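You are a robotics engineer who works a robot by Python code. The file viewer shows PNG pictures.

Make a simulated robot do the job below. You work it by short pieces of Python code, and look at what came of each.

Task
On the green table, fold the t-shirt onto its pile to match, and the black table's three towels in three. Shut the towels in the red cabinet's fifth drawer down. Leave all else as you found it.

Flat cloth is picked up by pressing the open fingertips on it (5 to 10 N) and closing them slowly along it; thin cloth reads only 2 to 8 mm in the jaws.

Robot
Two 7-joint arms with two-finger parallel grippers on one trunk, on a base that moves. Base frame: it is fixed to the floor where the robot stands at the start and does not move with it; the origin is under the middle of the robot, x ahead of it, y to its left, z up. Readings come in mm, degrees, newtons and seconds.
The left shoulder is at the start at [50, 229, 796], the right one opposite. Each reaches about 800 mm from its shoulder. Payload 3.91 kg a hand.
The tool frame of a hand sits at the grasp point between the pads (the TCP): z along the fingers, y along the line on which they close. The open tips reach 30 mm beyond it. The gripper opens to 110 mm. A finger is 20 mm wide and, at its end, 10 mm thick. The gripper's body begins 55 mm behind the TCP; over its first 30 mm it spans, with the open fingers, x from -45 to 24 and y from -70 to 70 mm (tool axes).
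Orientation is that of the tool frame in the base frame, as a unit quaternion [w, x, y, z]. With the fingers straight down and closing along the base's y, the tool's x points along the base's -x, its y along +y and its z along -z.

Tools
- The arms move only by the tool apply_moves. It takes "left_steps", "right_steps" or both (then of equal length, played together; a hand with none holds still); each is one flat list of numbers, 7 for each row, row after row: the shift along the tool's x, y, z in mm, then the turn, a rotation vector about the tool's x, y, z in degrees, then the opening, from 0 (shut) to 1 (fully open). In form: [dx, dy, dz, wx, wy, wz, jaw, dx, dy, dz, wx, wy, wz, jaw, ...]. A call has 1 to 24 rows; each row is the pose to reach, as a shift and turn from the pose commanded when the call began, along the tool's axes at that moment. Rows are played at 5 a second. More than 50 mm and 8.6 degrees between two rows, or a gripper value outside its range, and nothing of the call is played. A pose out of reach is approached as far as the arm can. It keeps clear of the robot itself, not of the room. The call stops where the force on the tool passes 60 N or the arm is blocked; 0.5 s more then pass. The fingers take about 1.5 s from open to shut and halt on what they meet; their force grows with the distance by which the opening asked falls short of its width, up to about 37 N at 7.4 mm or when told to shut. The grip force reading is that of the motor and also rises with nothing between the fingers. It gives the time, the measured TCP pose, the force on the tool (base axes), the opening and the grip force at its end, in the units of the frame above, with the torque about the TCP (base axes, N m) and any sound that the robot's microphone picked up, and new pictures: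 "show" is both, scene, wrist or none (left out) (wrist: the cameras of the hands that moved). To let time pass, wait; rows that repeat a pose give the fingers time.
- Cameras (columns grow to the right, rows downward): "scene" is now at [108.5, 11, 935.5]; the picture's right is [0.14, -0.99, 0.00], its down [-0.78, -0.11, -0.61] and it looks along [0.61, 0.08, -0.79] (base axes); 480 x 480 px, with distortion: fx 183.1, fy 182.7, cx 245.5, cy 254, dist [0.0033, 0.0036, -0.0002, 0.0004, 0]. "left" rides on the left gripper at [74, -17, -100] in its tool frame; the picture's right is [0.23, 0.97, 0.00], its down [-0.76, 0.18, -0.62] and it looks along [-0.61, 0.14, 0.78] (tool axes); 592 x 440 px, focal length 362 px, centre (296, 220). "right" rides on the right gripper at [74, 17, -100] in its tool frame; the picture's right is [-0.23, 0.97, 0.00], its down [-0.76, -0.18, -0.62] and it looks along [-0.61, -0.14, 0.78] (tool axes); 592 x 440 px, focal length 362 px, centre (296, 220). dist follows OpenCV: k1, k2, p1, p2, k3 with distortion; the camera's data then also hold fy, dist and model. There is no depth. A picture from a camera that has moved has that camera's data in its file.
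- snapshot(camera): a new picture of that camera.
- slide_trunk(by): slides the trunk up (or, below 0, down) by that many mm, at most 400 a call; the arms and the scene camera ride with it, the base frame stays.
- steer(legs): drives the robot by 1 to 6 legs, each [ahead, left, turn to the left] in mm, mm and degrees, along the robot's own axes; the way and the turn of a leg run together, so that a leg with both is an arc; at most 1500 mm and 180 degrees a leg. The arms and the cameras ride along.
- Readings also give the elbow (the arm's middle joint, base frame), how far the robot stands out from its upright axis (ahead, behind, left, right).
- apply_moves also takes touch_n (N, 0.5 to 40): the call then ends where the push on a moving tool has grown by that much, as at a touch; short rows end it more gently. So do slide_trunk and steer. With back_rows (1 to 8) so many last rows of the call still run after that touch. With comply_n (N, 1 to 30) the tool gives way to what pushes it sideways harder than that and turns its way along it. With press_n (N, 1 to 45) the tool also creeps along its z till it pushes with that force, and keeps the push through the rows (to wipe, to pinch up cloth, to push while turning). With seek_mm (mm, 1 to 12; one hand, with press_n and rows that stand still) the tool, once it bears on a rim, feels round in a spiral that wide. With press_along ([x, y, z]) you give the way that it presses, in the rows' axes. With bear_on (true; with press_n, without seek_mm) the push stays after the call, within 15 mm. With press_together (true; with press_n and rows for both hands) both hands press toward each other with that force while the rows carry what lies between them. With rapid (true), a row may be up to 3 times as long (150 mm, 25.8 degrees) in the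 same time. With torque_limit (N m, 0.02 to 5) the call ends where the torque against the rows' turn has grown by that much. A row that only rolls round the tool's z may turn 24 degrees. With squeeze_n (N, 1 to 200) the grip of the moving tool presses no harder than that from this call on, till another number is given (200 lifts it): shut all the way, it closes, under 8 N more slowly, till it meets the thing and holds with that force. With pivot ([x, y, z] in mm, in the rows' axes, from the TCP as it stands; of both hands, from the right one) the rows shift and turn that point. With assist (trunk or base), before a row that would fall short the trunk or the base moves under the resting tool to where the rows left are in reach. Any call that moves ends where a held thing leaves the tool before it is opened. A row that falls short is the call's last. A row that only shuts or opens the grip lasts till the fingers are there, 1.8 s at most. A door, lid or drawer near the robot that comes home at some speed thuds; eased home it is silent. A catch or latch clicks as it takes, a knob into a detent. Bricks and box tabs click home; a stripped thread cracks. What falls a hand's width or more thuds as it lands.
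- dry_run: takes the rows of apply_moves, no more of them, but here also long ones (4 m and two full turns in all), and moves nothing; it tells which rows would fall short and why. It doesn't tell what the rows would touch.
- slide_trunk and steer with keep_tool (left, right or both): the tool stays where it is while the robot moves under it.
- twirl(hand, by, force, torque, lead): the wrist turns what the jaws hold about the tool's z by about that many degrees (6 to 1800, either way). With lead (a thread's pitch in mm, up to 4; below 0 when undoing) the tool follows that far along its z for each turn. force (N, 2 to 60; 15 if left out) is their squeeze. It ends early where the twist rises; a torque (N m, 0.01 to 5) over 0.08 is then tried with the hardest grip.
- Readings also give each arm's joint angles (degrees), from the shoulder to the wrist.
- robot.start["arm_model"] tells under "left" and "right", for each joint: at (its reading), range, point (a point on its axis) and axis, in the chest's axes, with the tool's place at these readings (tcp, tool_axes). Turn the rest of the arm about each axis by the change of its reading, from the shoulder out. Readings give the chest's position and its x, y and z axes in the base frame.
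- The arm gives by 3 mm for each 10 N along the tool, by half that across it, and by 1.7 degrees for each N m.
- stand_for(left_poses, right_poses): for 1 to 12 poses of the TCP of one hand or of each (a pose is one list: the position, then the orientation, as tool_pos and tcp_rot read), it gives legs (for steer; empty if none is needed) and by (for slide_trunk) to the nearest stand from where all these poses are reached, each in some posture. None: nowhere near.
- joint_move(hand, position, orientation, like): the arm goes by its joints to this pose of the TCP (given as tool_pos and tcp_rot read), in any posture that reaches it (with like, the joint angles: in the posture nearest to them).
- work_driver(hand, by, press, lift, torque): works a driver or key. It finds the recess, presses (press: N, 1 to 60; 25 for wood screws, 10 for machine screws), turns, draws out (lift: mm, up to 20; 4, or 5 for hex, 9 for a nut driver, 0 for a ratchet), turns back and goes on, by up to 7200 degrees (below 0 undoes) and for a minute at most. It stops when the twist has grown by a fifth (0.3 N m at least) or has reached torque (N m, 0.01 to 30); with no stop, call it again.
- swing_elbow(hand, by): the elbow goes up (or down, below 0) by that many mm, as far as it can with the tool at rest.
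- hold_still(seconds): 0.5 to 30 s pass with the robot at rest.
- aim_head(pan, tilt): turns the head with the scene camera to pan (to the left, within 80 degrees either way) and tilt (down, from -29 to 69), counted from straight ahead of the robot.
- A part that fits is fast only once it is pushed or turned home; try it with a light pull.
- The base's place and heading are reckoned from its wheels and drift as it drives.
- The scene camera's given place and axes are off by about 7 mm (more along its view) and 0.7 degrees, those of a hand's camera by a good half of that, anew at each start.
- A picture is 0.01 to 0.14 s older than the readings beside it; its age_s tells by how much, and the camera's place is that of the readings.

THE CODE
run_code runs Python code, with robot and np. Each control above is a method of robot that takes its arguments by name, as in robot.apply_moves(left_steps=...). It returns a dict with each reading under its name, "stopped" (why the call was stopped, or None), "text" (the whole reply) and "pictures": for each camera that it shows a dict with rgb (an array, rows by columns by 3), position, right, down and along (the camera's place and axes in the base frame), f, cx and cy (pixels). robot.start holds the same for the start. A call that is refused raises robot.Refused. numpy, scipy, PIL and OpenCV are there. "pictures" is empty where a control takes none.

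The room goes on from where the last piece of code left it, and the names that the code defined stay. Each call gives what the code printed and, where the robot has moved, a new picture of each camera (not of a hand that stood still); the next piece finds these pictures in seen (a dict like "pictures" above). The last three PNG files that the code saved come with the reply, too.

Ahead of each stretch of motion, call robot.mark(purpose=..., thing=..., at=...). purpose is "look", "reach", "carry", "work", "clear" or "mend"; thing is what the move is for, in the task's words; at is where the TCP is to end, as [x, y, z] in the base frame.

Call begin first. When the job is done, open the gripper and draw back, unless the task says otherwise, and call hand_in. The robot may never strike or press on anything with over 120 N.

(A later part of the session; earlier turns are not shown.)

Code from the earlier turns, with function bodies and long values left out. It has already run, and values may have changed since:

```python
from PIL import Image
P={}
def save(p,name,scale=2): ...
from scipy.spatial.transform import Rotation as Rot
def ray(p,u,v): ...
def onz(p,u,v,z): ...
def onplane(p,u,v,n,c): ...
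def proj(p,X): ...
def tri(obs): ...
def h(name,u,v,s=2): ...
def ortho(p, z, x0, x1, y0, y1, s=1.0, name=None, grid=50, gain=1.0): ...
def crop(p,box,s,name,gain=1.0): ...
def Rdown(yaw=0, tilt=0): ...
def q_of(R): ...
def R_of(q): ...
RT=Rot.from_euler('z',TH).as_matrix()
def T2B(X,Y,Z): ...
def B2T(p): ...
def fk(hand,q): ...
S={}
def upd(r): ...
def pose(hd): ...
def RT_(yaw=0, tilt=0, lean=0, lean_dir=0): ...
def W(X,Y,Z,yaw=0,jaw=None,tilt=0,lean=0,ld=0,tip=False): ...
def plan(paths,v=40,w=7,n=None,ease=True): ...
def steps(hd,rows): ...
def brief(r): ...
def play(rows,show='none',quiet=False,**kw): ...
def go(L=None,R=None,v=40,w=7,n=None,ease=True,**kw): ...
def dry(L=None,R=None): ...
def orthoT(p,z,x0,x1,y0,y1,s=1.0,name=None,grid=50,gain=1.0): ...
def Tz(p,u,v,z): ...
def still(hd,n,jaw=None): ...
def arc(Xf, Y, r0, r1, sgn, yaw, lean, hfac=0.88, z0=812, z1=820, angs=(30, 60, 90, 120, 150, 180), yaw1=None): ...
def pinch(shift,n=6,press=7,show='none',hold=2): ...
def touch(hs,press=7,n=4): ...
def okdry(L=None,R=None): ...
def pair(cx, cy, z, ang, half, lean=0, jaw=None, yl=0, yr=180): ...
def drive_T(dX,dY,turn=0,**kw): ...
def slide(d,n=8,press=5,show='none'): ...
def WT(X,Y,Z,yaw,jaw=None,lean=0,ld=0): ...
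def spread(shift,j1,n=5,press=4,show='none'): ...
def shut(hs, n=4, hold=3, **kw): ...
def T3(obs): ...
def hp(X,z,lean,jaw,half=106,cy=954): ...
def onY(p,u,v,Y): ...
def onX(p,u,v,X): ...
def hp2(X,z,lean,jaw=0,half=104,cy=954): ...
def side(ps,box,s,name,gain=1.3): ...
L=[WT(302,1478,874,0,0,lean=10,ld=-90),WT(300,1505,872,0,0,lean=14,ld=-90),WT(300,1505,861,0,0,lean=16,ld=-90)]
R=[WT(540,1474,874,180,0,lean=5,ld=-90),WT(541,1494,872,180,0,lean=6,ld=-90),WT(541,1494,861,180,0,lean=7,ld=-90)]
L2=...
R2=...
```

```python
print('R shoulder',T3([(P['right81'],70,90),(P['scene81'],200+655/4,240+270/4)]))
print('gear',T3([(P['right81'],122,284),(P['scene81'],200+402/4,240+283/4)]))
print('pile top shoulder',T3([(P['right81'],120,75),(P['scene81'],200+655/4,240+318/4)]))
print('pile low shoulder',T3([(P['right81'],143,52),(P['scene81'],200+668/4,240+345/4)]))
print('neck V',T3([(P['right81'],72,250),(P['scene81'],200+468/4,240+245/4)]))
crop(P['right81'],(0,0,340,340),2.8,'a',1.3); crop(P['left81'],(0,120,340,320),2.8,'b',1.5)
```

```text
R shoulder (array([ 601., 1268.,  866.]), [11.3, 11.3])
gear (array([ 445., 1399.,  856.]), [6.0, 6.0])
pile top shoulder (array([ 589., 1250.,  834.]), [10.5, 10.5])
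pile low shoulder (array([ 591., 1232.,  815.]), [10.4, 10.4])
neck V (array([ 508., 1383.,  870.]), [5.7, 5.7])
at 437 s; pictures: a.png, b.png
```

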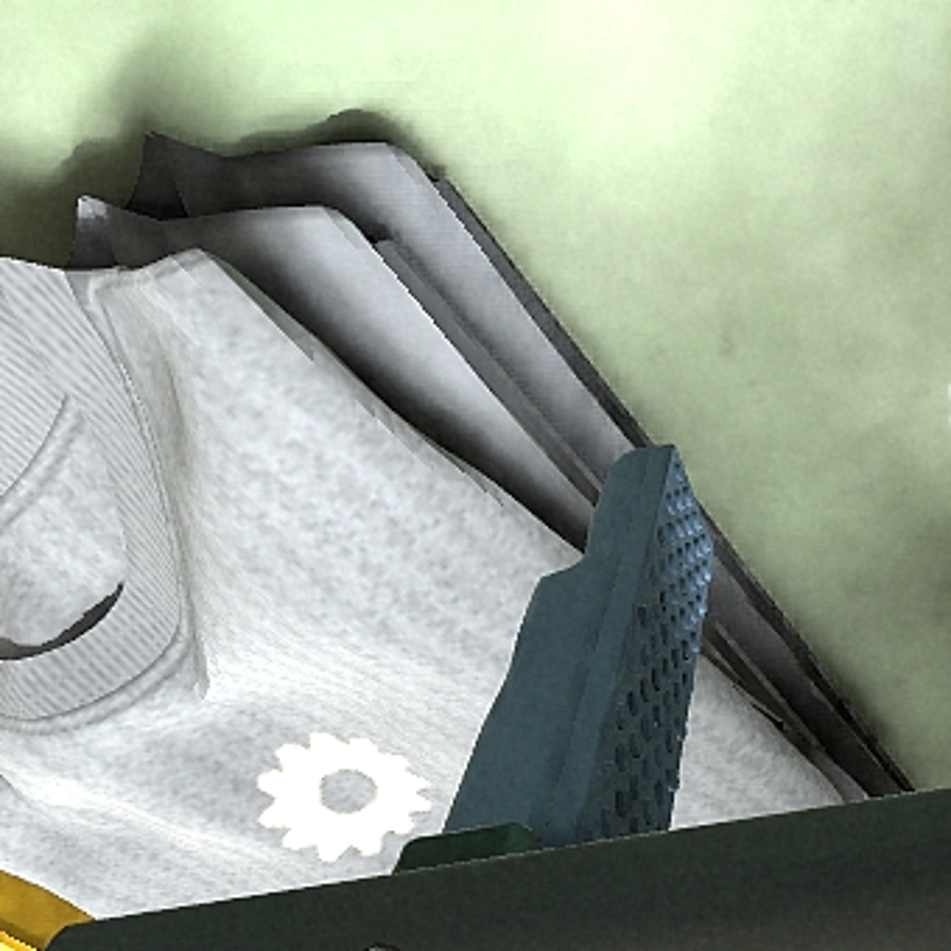

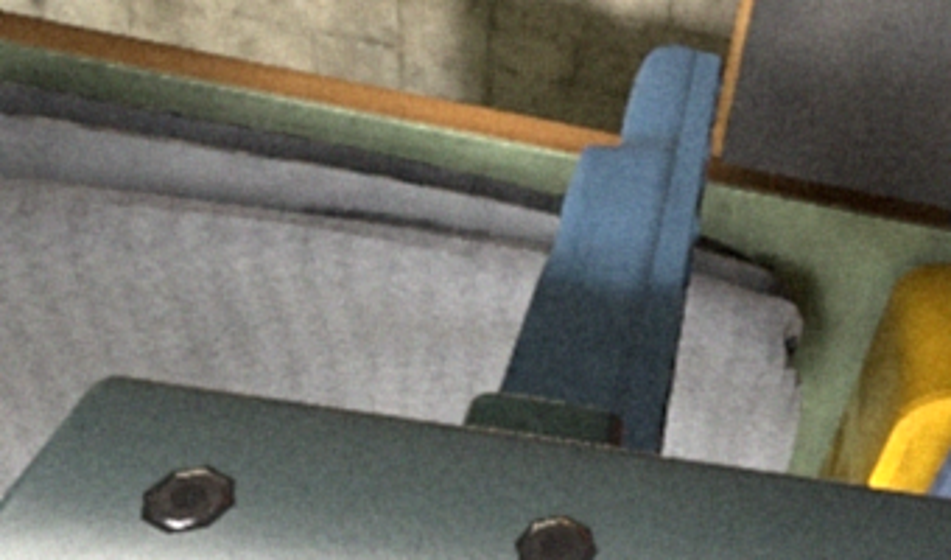

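```python
robot.mark(purpose='work',thing='folded t-shirt, pat the shoulder flat',at=list(T2B(538,1305,885)))
R=[WT(535,1290,925,170,0.22),WT(538,1305,862,175,0.22)]
if okdry(None,R):
    go(None,R,v=35)
    r=touch(['right'],press=6,n=4)
    robot.mark(purpose='clear',thing='folded t-shirt',at=list(T2B(520,1130,1005)))
    r=go(None,[WT(538,1300,905,175,0.22),WT(520,1130,975,160,0.35)],v=40,show='both')
    for k in('right','scene'): P[k+'82']=r['pictures'][k]
    side([P['right81'],P['right82']],(0,0,260,340),2.2,'a',1.2); side([P['scene81'],P['scene82']],(230,260,380,400),4,'b',1.2)
```

```text
left T [ 130.2 1499.8 1005. ] F [-0.4, 0.1, 0.1] gap 38.8 grip 0.1 q [ 80  42 -83 125  84 -95  33] elb [-132. 1643. 1174.]
right T [ 538.5 1305.4  892.7] F [0.0, -0.1, 1.2] gap 23.9 grip 0.1 q [ 70  57 -87  95  78 -78 -86] elb [ 515. 1014. 1152.]
t 438.9 stopped: None ["right joints allow a turn about the tool's z of: [260.0, -80.0]"]
left T [ 130.2 1499.8 1004.9] F [-0.4, 0.1, 0.1] gap 38.8 grip 0.2 q [ 80  42 -83 125  84 -95  33] elb [-132. 1643. 1174.]
right T [ 538.2 1305.6  888. ] F [0.1, 0.0, 1.3] gap 23.9 grip 0.2 q [ 69  57 -87  95  77 -77 -86] elb [ 515. 1014. 1150.]
t 439.9 stopped: None ["right joints allow a turn about the tool's z of: [260.0, -80.0]"]
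left T [ 130.2 1499.9 1004.9] F [-0.3, -0.1, 0.1] gap 38.8 grip 0.0 q [ 80  42 -83 125  84 -95  33] elb [-133. 1643. 1174.]
right T [ 520.1 1129.2 1004.4] F [0.1, 0.1, -0.1] gap 39.1 grip 0.1 q [ 74  95 -78 124  88 -85 -81] elb [ 446.  838. 1220.]
t 442.4 stopped: None ["right joints allow a turn about the tool's z of: [250.0, -90.0]"]
at 442 s; pictures: scene, a.png, b.png
```

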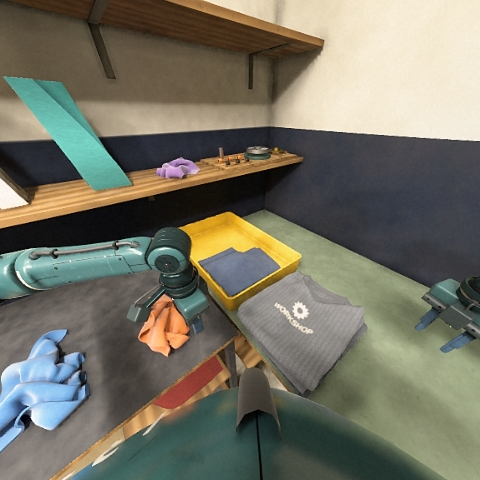

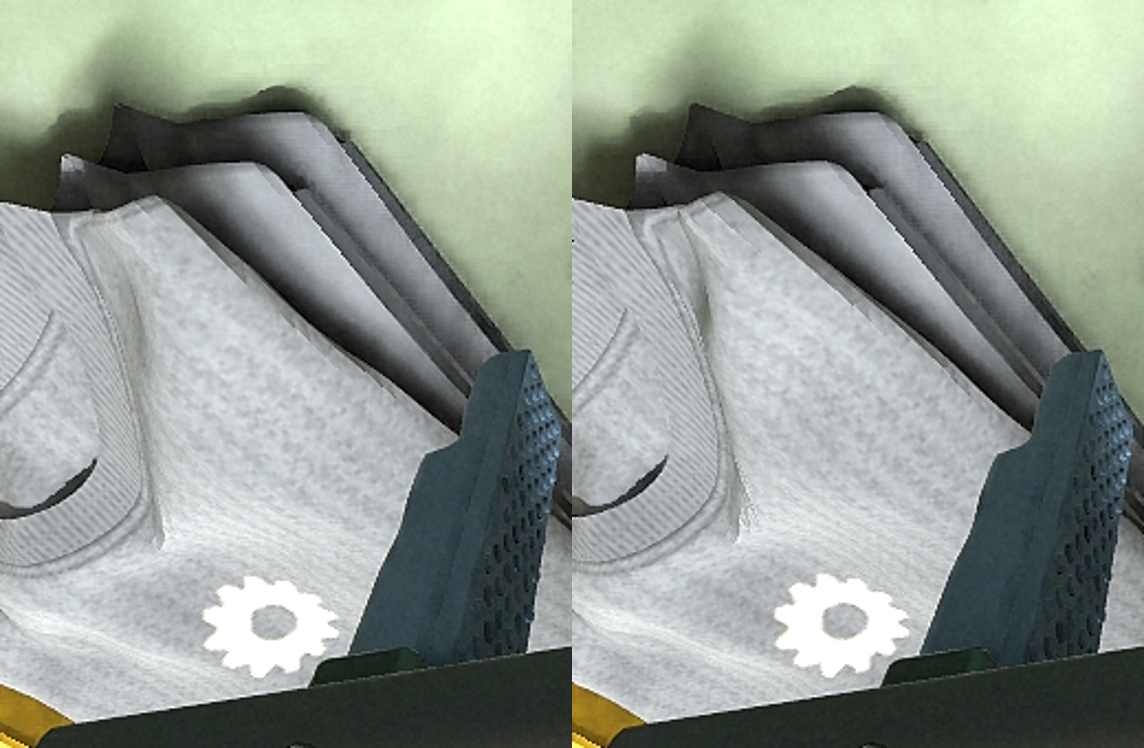

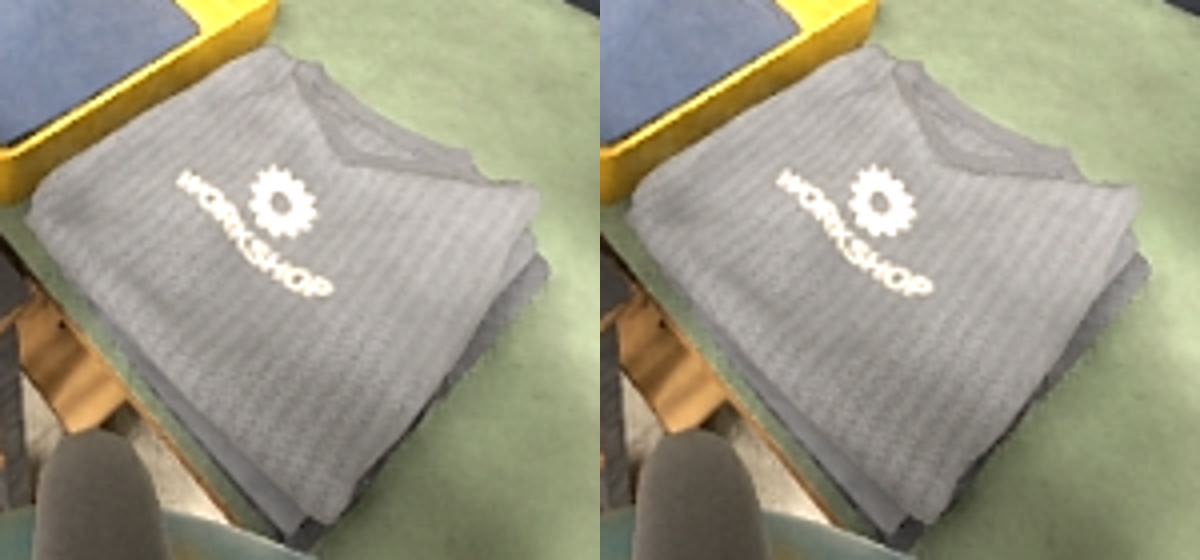

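```python
robot.mark(purpose='reach',thing='towels on the black table',at=list(T2B(-330,1450,1005)))
r=drive_T(-215,-40,39.7)
P['scene83']=r['pictures']['scene']
save(P['scene83'],'a',2); orthoT(P['scene83'],820,-850,400,1380,2150,0.9,'b',100,1.3)
```

```text
left T [-337.4 1461.9 1004.9] F [-0.6, -0.5, -0.1] gap 38.8 grip 0.0 q [ 80  42 -83 125  84 -95  32] elb [-631. 1404. 1174.]
right T [ 199.9 1425.9 1004.3] F [-0.1, 0.2, -0.1] gap 39.1 grip 0.1 q [ 74  95 -78 124  88 -85 -81] elb [ 329. 1155. 1220.]
t 445.0 stopped: None []
base T [-209.4 1112.4 1214. ] heading T 90.2 [410.0, 300.0, 480.0, 600.0]
at 445 s; pictures: scene, right, left, a.png, b.png
```

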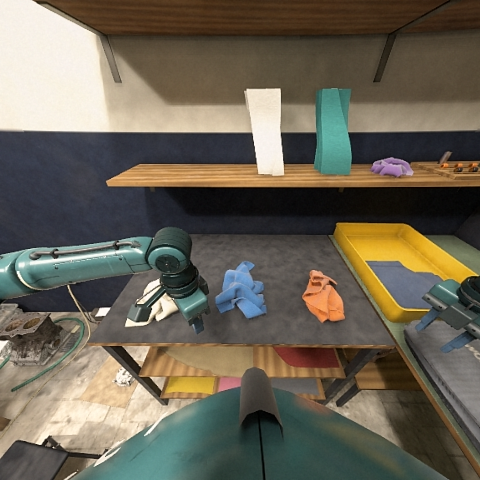

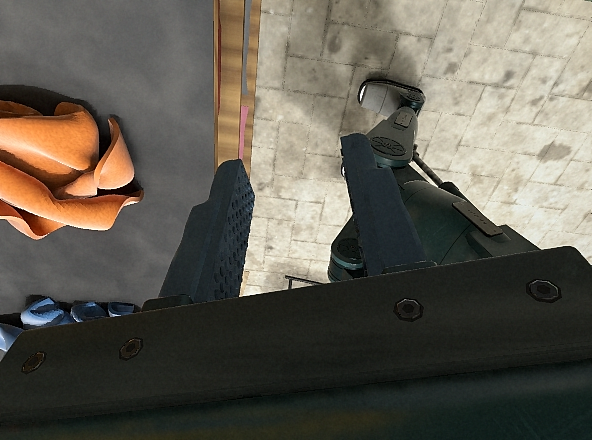

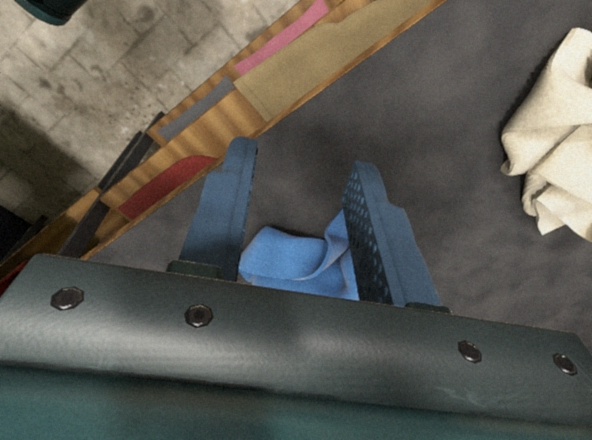

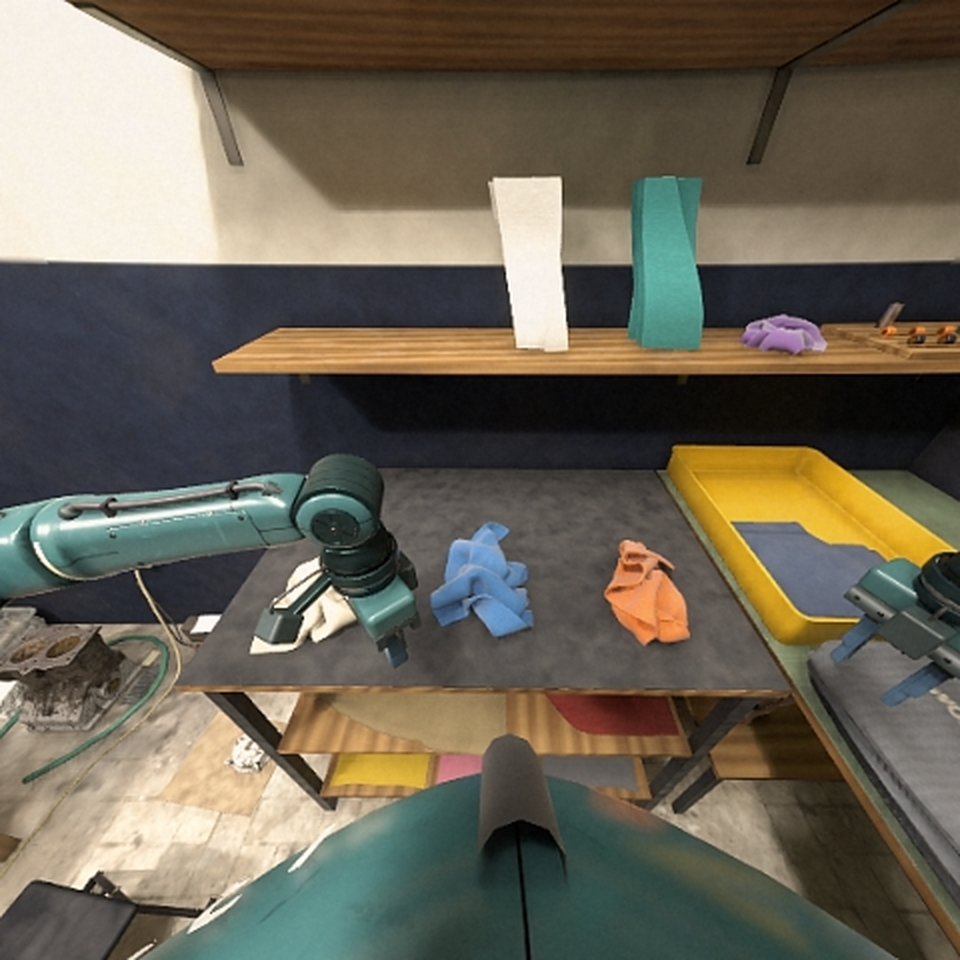

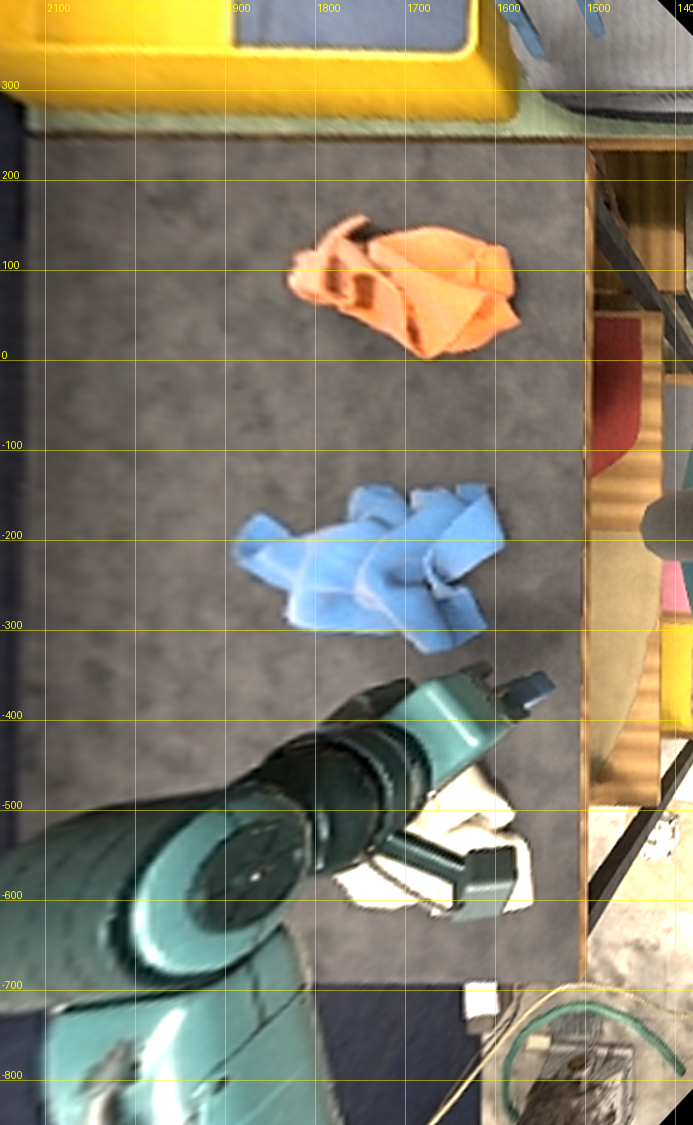

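```python
crop(P['scene83'],(120,250,360,340),4.5,'a',1.0)
```

```text
at 445 s; pictures: a.png
```

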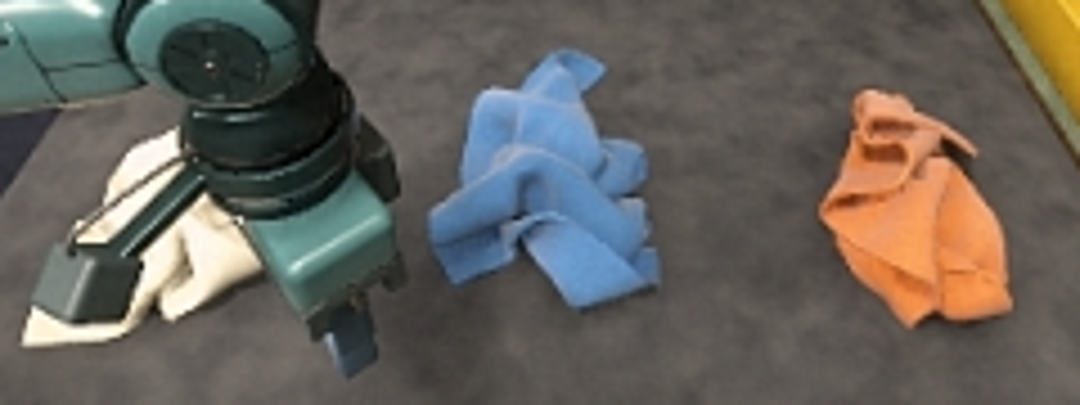

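```python
FA=86.5
def setframe(a):
    global RT,FA
    FA=a; RT=Rot.from_euler('z',a,degrees=True).as_matrix()
setframe(86.5)
def drive_T(dX,dY,turn=0,**kw):
    hd=S['robot x, y, heading'][2]-FA+turn/2
    a=np.radians(hd); c,s=np.cos(a),np.sin(a)
    k=1.0 if abs(turn)<1 else (np.radians(turn)/2)/np.sin(np.radians(turn)/2)
    r=upd(robot.steer(legs=[[float((c*dX+s*dY)*k),float((-s*dX+c*dY)*k),float(turn)]],**kw)); brief(r)
    print('base',B2T(list(S['robot x, y, heading'][:2])+[S['chest position'][2]]),'heading',S['robot x, y, heading'][2]-FA,S['stands out']); return r
NP=[83]
def grab(r=None,cams=('left','right','scene')):
    NP[0]+=1
    for k in cams:
        P[k+str(NP[0])]=r['pictures'][k] if r is not None and k in r['pictures'] else robot.snapshot(camera=k)['pictures'][k]
        P[k]=P[k+str(NP[0])]
    print('pics',NP[0])
robot.mark(purpose='reach',thing='blue towel',at=list(T2B(1700,350,990)))
r=drive_T(130,15,0)
L=[WT(1720,365,965,-90,0.35)]
R=[WT(1720,95,965,90,0.35)]
if okdry(L,R):
    r=go(L,R,show='both'); grab(r)
    save(P['left'],'a',1.6); save(P['right'],'b',1.6); orthoT(P['scene'],830,1450,2000,-50,500,1.6,'c',50,1.1)
```

```text
left T [1560.2  348.  1004.9] F [-0.4, -0.1, -0.1] gap 38.8 grip 0.1 q [ 80  42 -83 125  84 -95  32] elb [1502.  641. 1174.]
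right T [1524.3 -189.5 1004.1] F [0.1, 0.1, 0.0] gap 39.1 grip 0.1 q [ 74  95 -78 124  88 -85 -81] elb [1254. -318. 1220.]
t 450.2 stopped: stopped in leg 1: the robot was blocked (the scanner: something stands in the base's way); the commanded pose is now the measured one ['stops so far: 1', "stopped in leg 1: the robot was blocked (the scanner: something stands in the base's way); the commanded pose is now the measured one"]
base [1207.3  220.8 1214. ] heading 0.09999999999999432 [410.0, 300.0, 480.0, 600.0]
left T [1719.9  364.4  995.4] F [-0.6, -0.1, 0.0] gap 38.8 grip 0.0 q [ 83  32 -85  87  84 -91 -35] elb [1531.  598. 1181.]
right T [1719.5   95.3  996. ] F [0.3, 0.1, -0.1] gap 39.1 grip 0.0 q [ 79  29 -79  86  80 -95 -34] elb [1536. -142. 1164.]
t 452.9 stopped: None ["left joints allow a turn about the tool's z of: [130.0, -210.0]", "right joints allow a turn about the tool's z of: [210.0, -130.0]", 'stops so far: 1']
pics 84
at 453 s; pictures: scene, right, left, a.png, b.png, c.png
```

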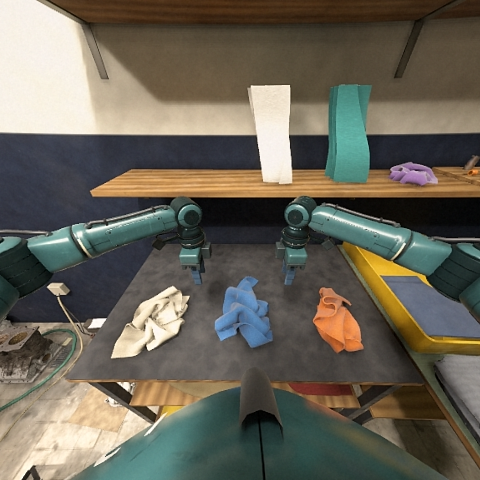

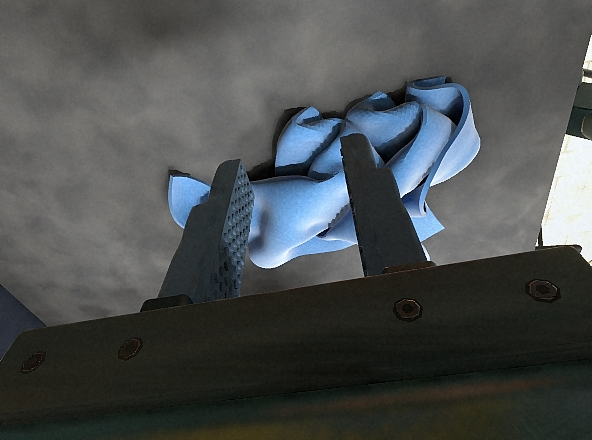

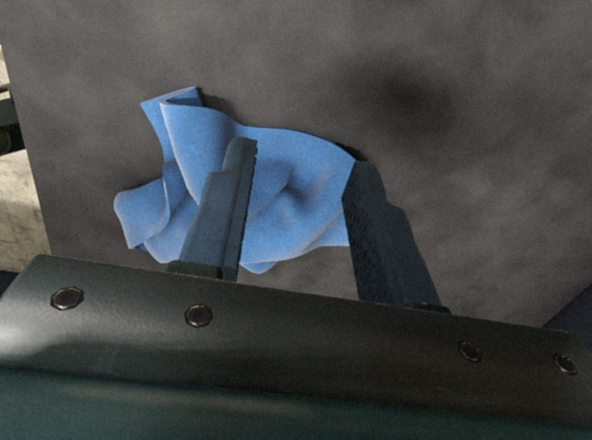

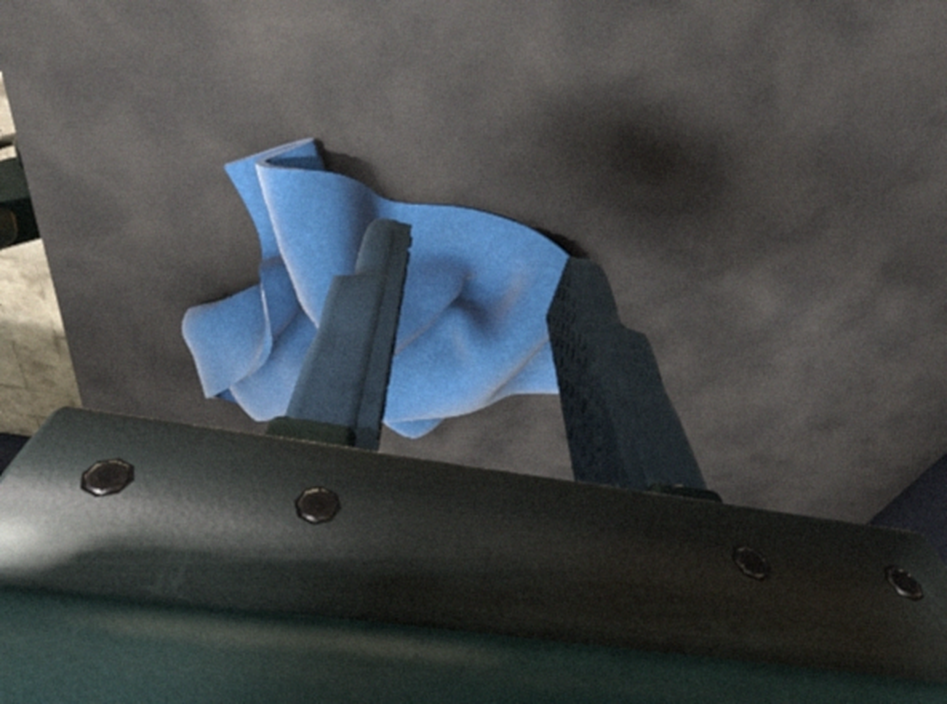

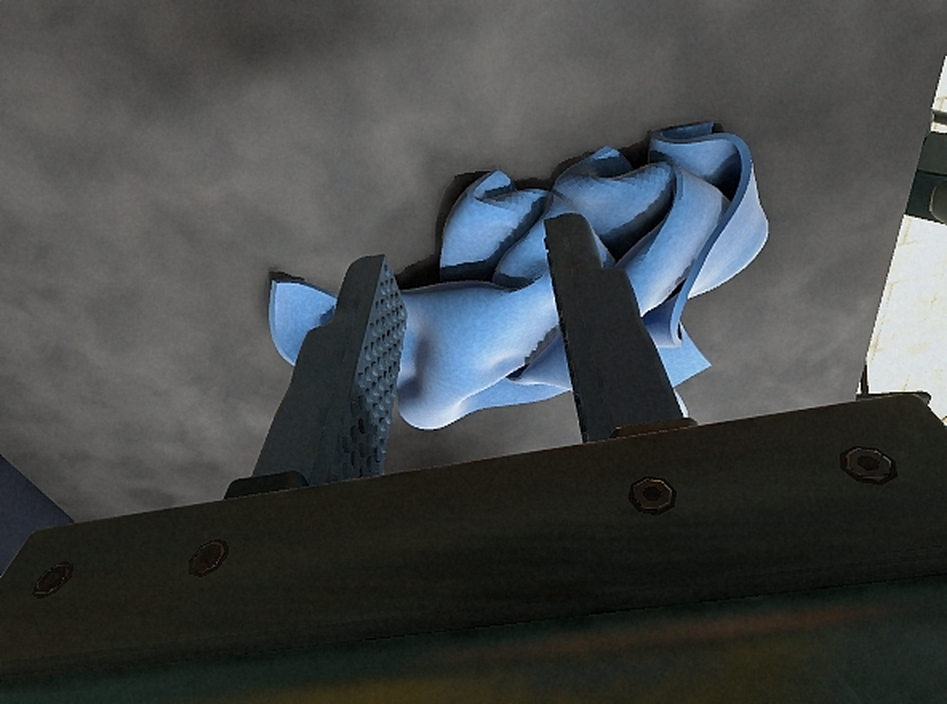

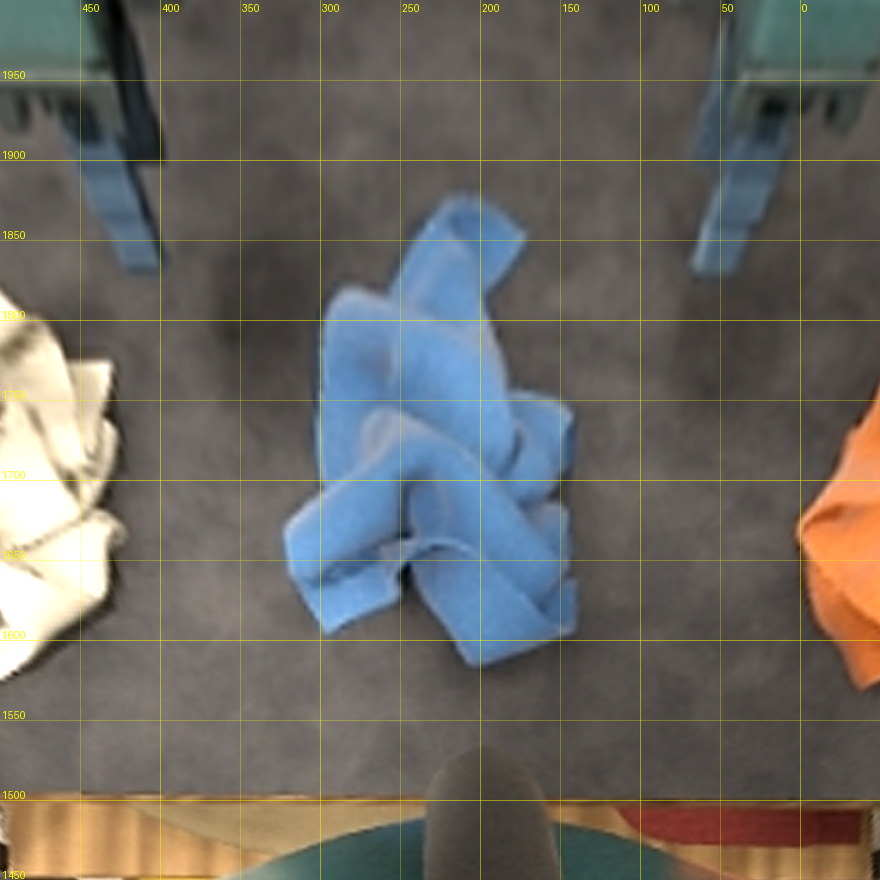

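```python
crop(P['right'],(330,50,510,270),4.5,'a',1.2); crop(P['left'],(95,70,275,290),4.5,'b',1.3); crop(P['scene'],(205,270,285,355),11,'c',1.1)
```

```text
at 453 s; pictures: a.png, b.png, c.png
```

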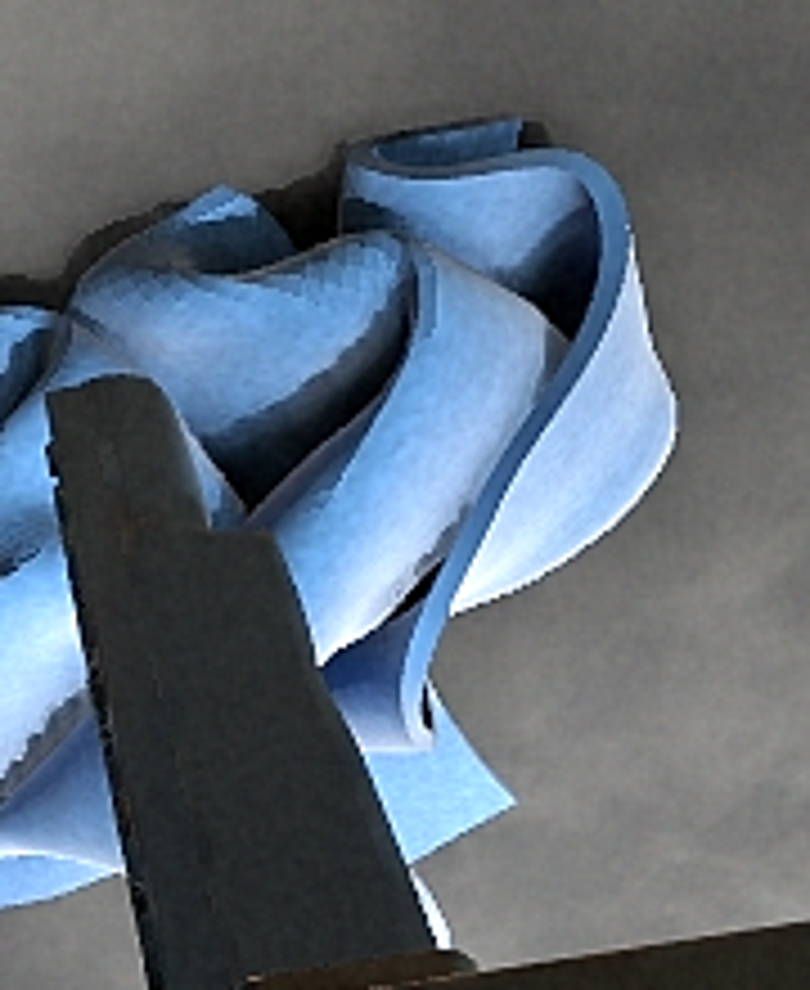

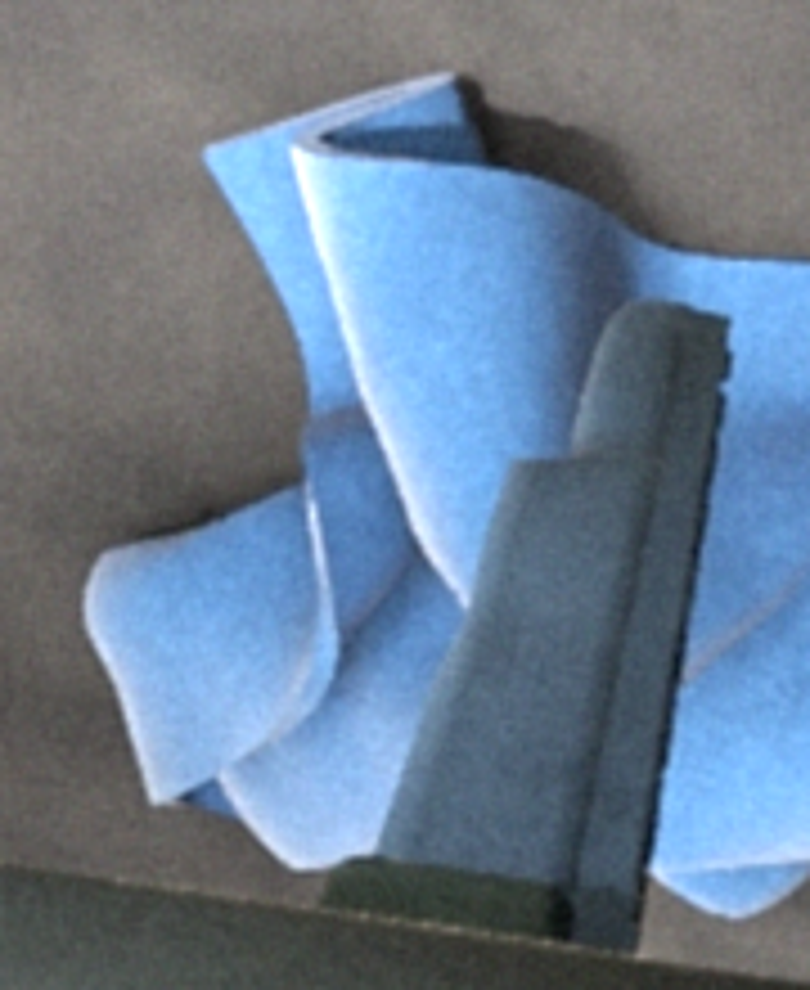

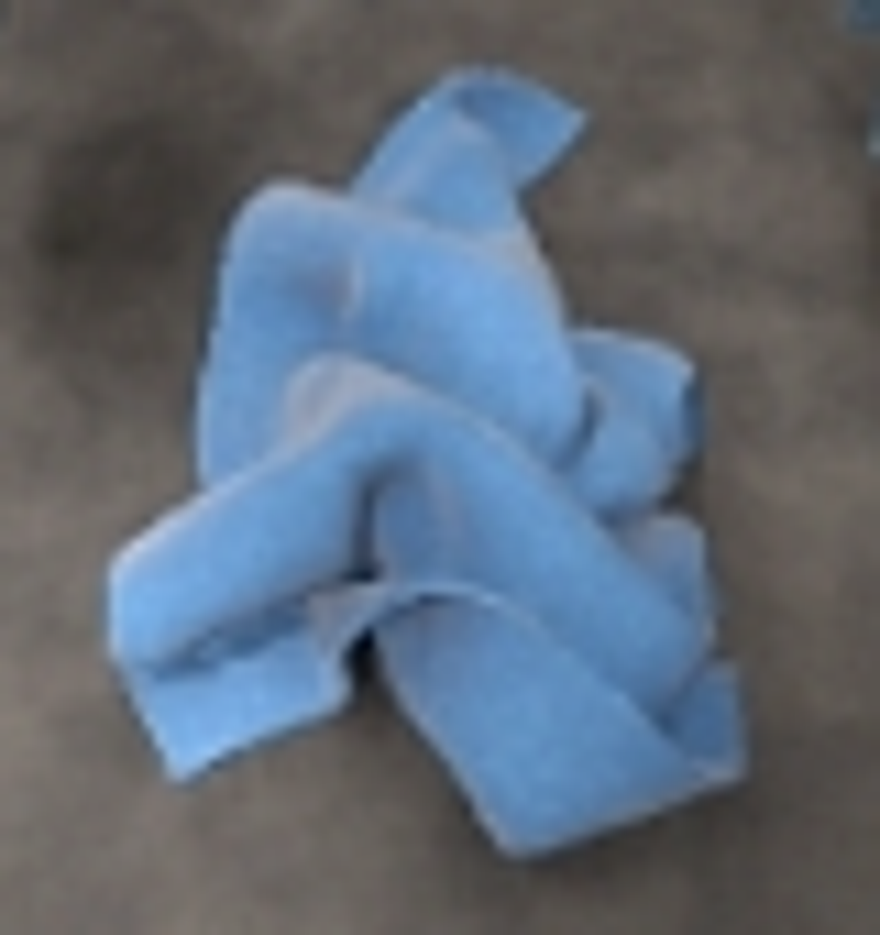

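```python
def cl(u,v): return (P['left'],95+u/4.5,70+v/4.5)
def cr(u,v): return (P['right'],330+u/4.5,50+v/4.5)
def cs(u,v): return (P['scene'],205+u/11-.5,270+v/11-.5)
print('a',T3([cl(204,152),cr(516,801)]),T3([cl(204,152),cr(516,801),cs(178,785)]))
print('pleat nose',T3([cl(295,148),cs(130,665)]), 'fold2',T3([cl(452,74),cs(112,570)]))
print('near edge bend',T3([cl(310,410),cr(430,680)]))
print('bulge',T3([cl(88,595),cr(677,420)]))
print('S top',T3([cl(152,803),cr(600,175)]))
for z in(805,812): print('c',Tz(*cr(520,120),z),Tz(*cr(350,150),z),'b',Tz(P['right'],169,173,z))
```

```text
a (array([1603.,  301.,  800.]), [1.8, 1.8]) (array([1607.,  299.,  806.]), [6.1, 4.0, 6.5])
pleat nose (array([1630.,  316.,  835.]), [5.7, 5.7]) fold2 (array([1657.,  329.,  835.]), [10.8, 10.8])
near edge bend (array([1624.,  254.,  807.]), [1.8, 1.8])
bulge (array([1578.,  200.,  810.]), [1.5, 1.5])
S top (array([1594.,  146.,  815.]), [4.5, 4.5])
c [1608.7  136.4  805. ] [1637.7  134.8  805. ] b [1857.3  167.   805. ]
c [1611.   133.6  812. ] [1639.2  132.1  812. ] b [1853.5  163.5  812. ]
at 453 s; pictures: none, as the robot has not moved
```

```python
robot.mark(purpose='reach',thing='blue towel, near left corner',at=list(T2B(1616,294,836)))
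L=[WT(1630,310,890,-10,0.3),WT(1615,294,845,25,0.3)]
if okdry(L):
    r=go(L,show='both'); grab(r)
    orthoT(P['left'],805,1540,1720,200,380,4,'a',10,1.3)
```

```text
left T [1615.9  294.4  874.5] F [-0.9, -0.1, 0.1] gap 33.1 grip 0.0 q [ 63  28 -85 102  65 -87  99] elb [1515.  576. 1087.]
right T [1719.3   95.2  996. ] F [0.1, 0.2, 0.0] gap 39.1 grip 0.1 q [ 79  29 -79  86  80 -95 -34] elb [1536. -142. 1164.]
t 456.9 stopped: None ["left joints allow a turn about the tool's z of: [270.0, -100.0]", 'stops so far: 1']
pics 85
at 457 s; pictures: scene, left, a.png
```

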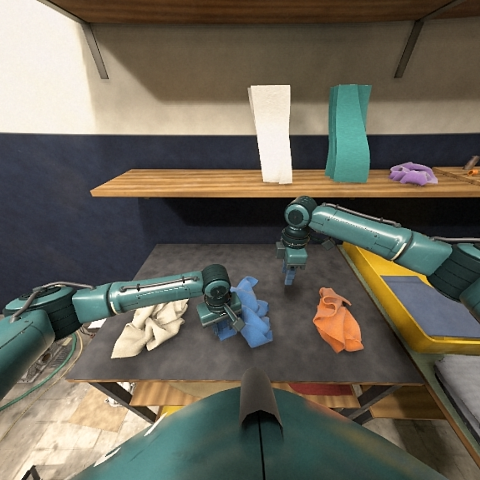

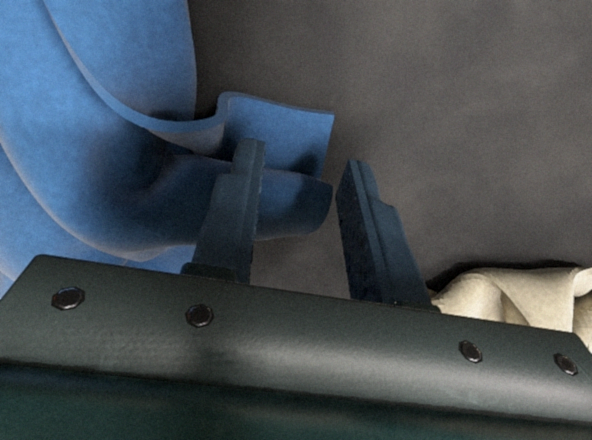

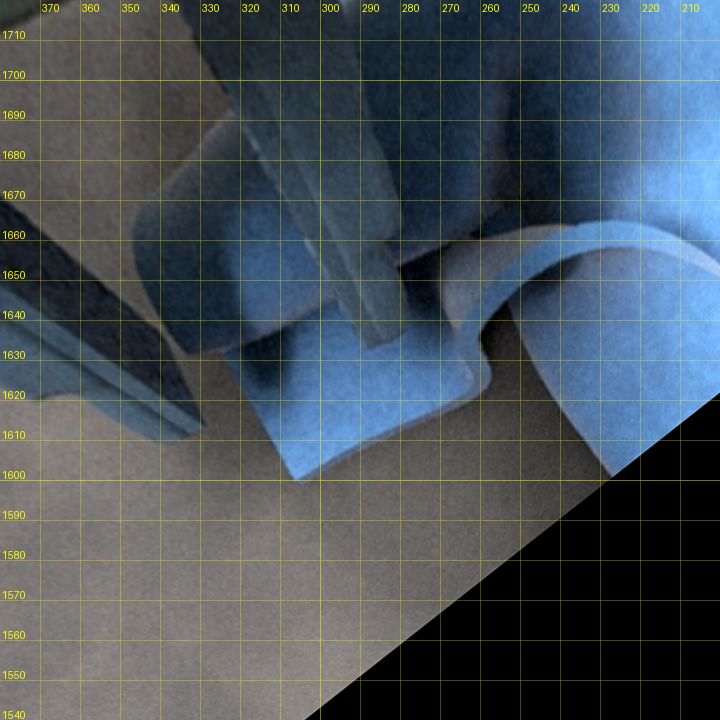

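```python
go([WT(1613,299,808,25,0.3)],v=20)
touch(['left'],press=7,n=5)
r=shut(['left'],n=4,hold=3,press_n=7,show='both')
```

```text
left T [1612.6  298.8  838. ] F [-0.4, -0.2, 0.2] gap 33.1 grip 0.1 q [ 60  28 -87  99  62 -84  97] elb [1506.  577. 1071.]
right T [1719.3   95.2  995.9] F [0.1, 0.2, 0.0] gap 39.1 grip 0.1 q [ 79  29 -79  86  80 -95 -34] elb [1536. -142. 1164.]
t 458.1 stopped: None ["left joints allow a turn about the tool's z of: [270.0, -120.0]", 'stops so far: 1']
left T [1612.6  299.1  832.8] F [-2.2, -1.2, 7.1] gap 32.7 grip 0.2 q [ 59  28 -87  99  61 -83  97] elb [1505.  576. 1068.]
right T [1719.8   95.5  995.4] F [0.0, 0.3, 0.1] gap 39.1 grip 0.2 q [ 79  29 -79  86  80 -95 -34] elb [1535. -141. 1164.]
t 459.2 stopped: None ["left joints allow a turn about the tool's z of: [280.0, -120.0]", 'stops so far: 1']
left T [1612.2  298.7  832.6] F [-1.4, -2.1, 8.0] gap 8.7 grip 8.0 q [ 59  28 -87  99  61 -83  97] elb [1505.  576. 1068.]
right T [1719.4   95.1  995.8] F [0.0, 0.4, 0.0] gap 39.1 grip 0.0 q [ 79  29 -79  86  80 -95 -34] elb [1536. -143. 1164.]
t 465.6 stopped: None ["left joints allow a turn about the tool's z of: [270.0, -120.0]", 'stops so far: 1']
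at 466 s; pictures: scene, left
```

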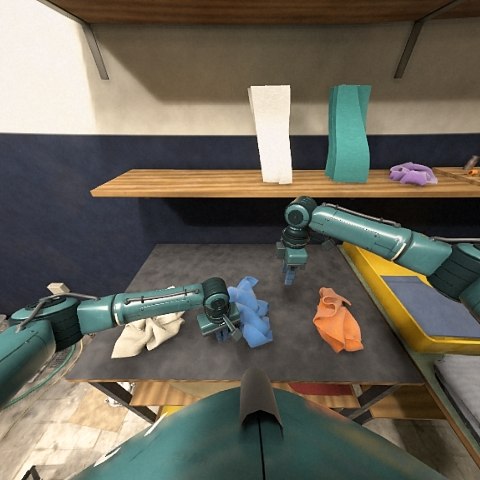

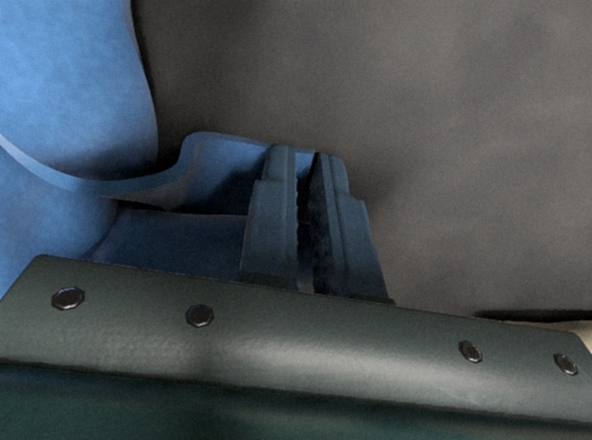

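```python
grab(None,('left','right'))
crop(P['left'],(220,100,400,300),5,'a',2.0); crop(P['right'],(330,100,510,300),5,'b',1.4)
```

```text
pics 86
at 466 s; pictures: a.png, b.png
```

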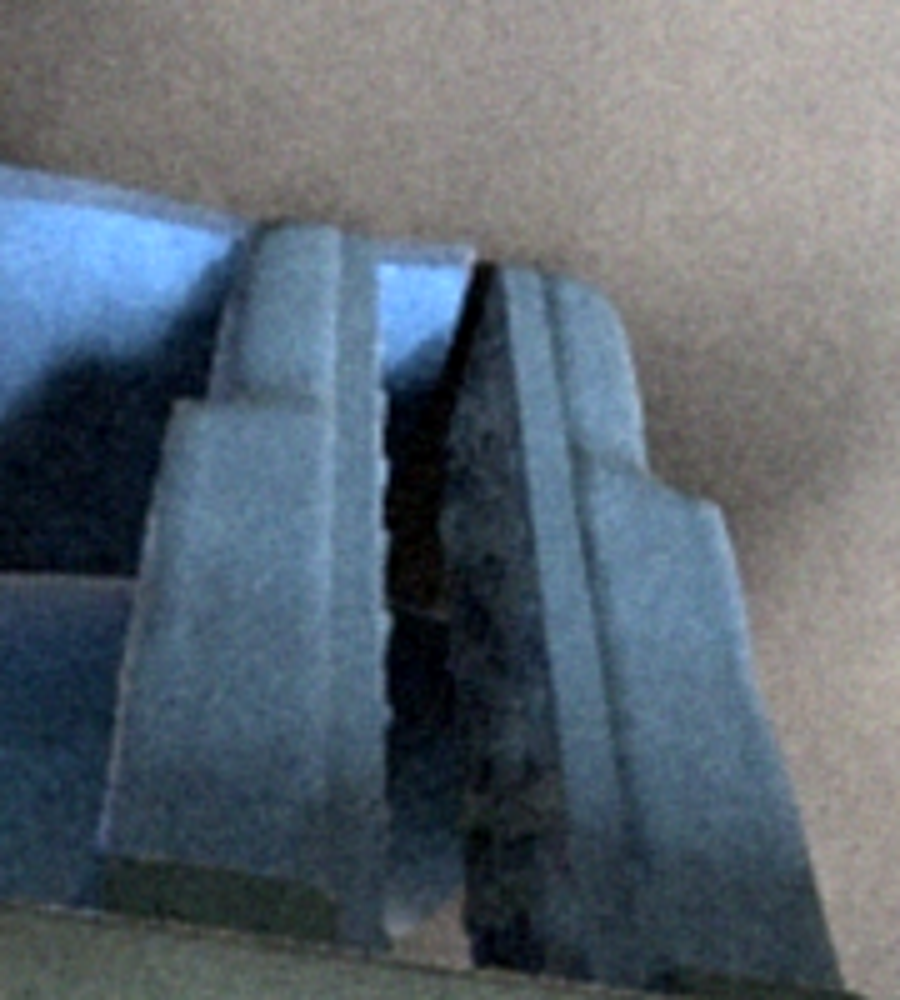

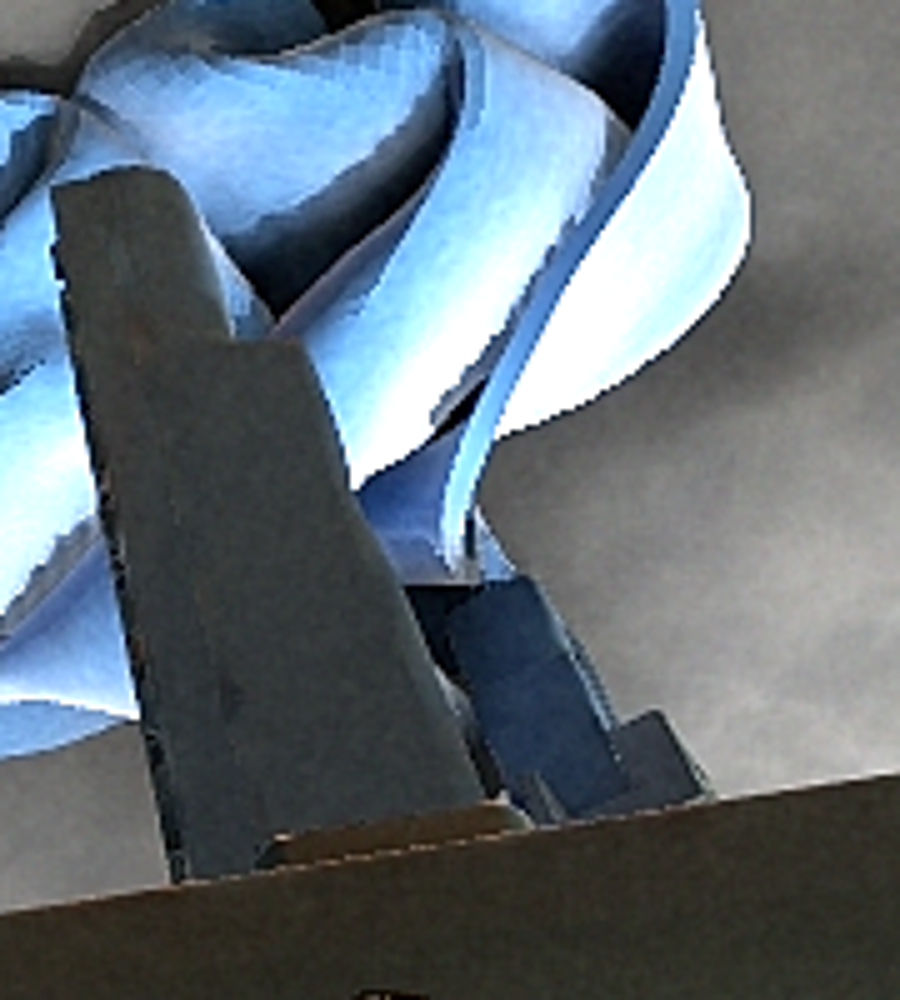

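```python
robot.mark(purpose='work',thing='blue towel, lift the corner',at=list(T2B(1598,308,872)))
r=go([WT(1600,305,838,25,0)],v=15,show='both'); grab(r)
```

```text
left T [1601.2  304.8  865. ] F [-0.4, -0.2, 0.4] gap 2.7 grip 31.6 q [ 61  30 -85 105  63 -87 100] elb [1504.  588. 1079.]
right T [1720.    95.1  995.6] F [0.0, 0.3, 0.1] gap 39.1 grip 0.1 q [ 79  29 -79  86  80 -95 -34] elb [1536. -143. 1164.]
t 467.0 stopped: None ["left joints allow a turn about the tool's z of: [280.0, -100.0]", 'stops so far: 1']
pics 87
at 467 s; pictures: scene, left
```

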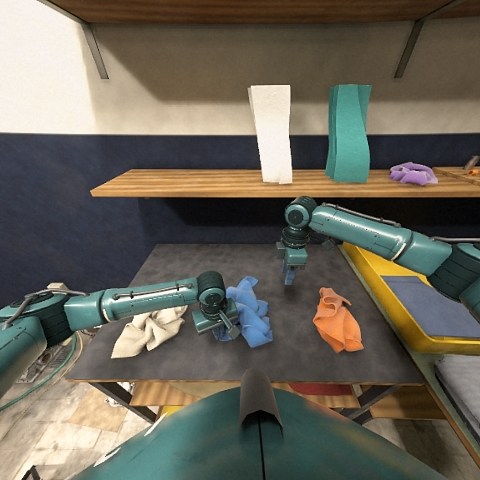

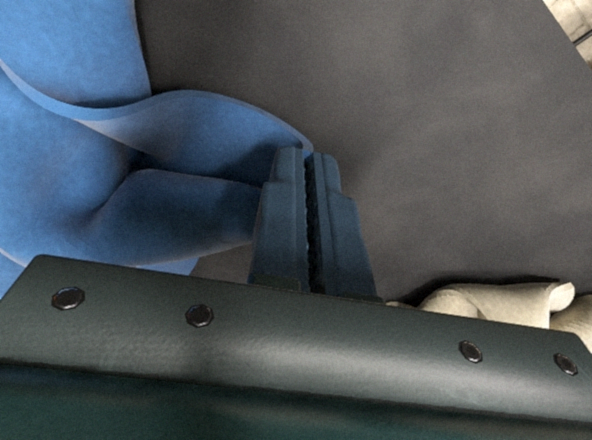

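```python
robot.mark(purpose='work',thing='blue towel, draw out the near edge',at=list(T2B(1520,345,1040)))
L=[WT(1560,325,920,15,0),WT(1520,345,1015,0,0)]
R=[WT(1670,90,950,90,0.35),WT(1600,80,925,90,0.35)]
if okdry(L,R):
    r=go(L,R,v=25,show='both'); grab(r)
    save(P['right'],'a',1.6); crop(P['scene'],(170,250,330,400),6,'b',1.1)
```

```text
left T [1520.4  345.7 1045.2] F [-0.4, -0.1, -0.2] gap 2.7 grip 31.2 q [  81   42  -76  133   91 -100   90] elb [1503.  641. 1180.]
right T [1600.1   79.8  954.7] F [0.1, 0.3, 0.1] gap 39.1 grip 0.0 q [ 72  42 -83 116  76 -92 -17] elb [1493. -200. 1142.]
t 469.6 stopped: None ["left joints allow a turn about the tool's z of: [260.0, -80.0]", "right joints allow a turn about the tool's z of: [200.0, -150.0]", 'stops so far: 1']
pics 88
at 470 s; pictures: scene, right, left, a.png, b.png
```

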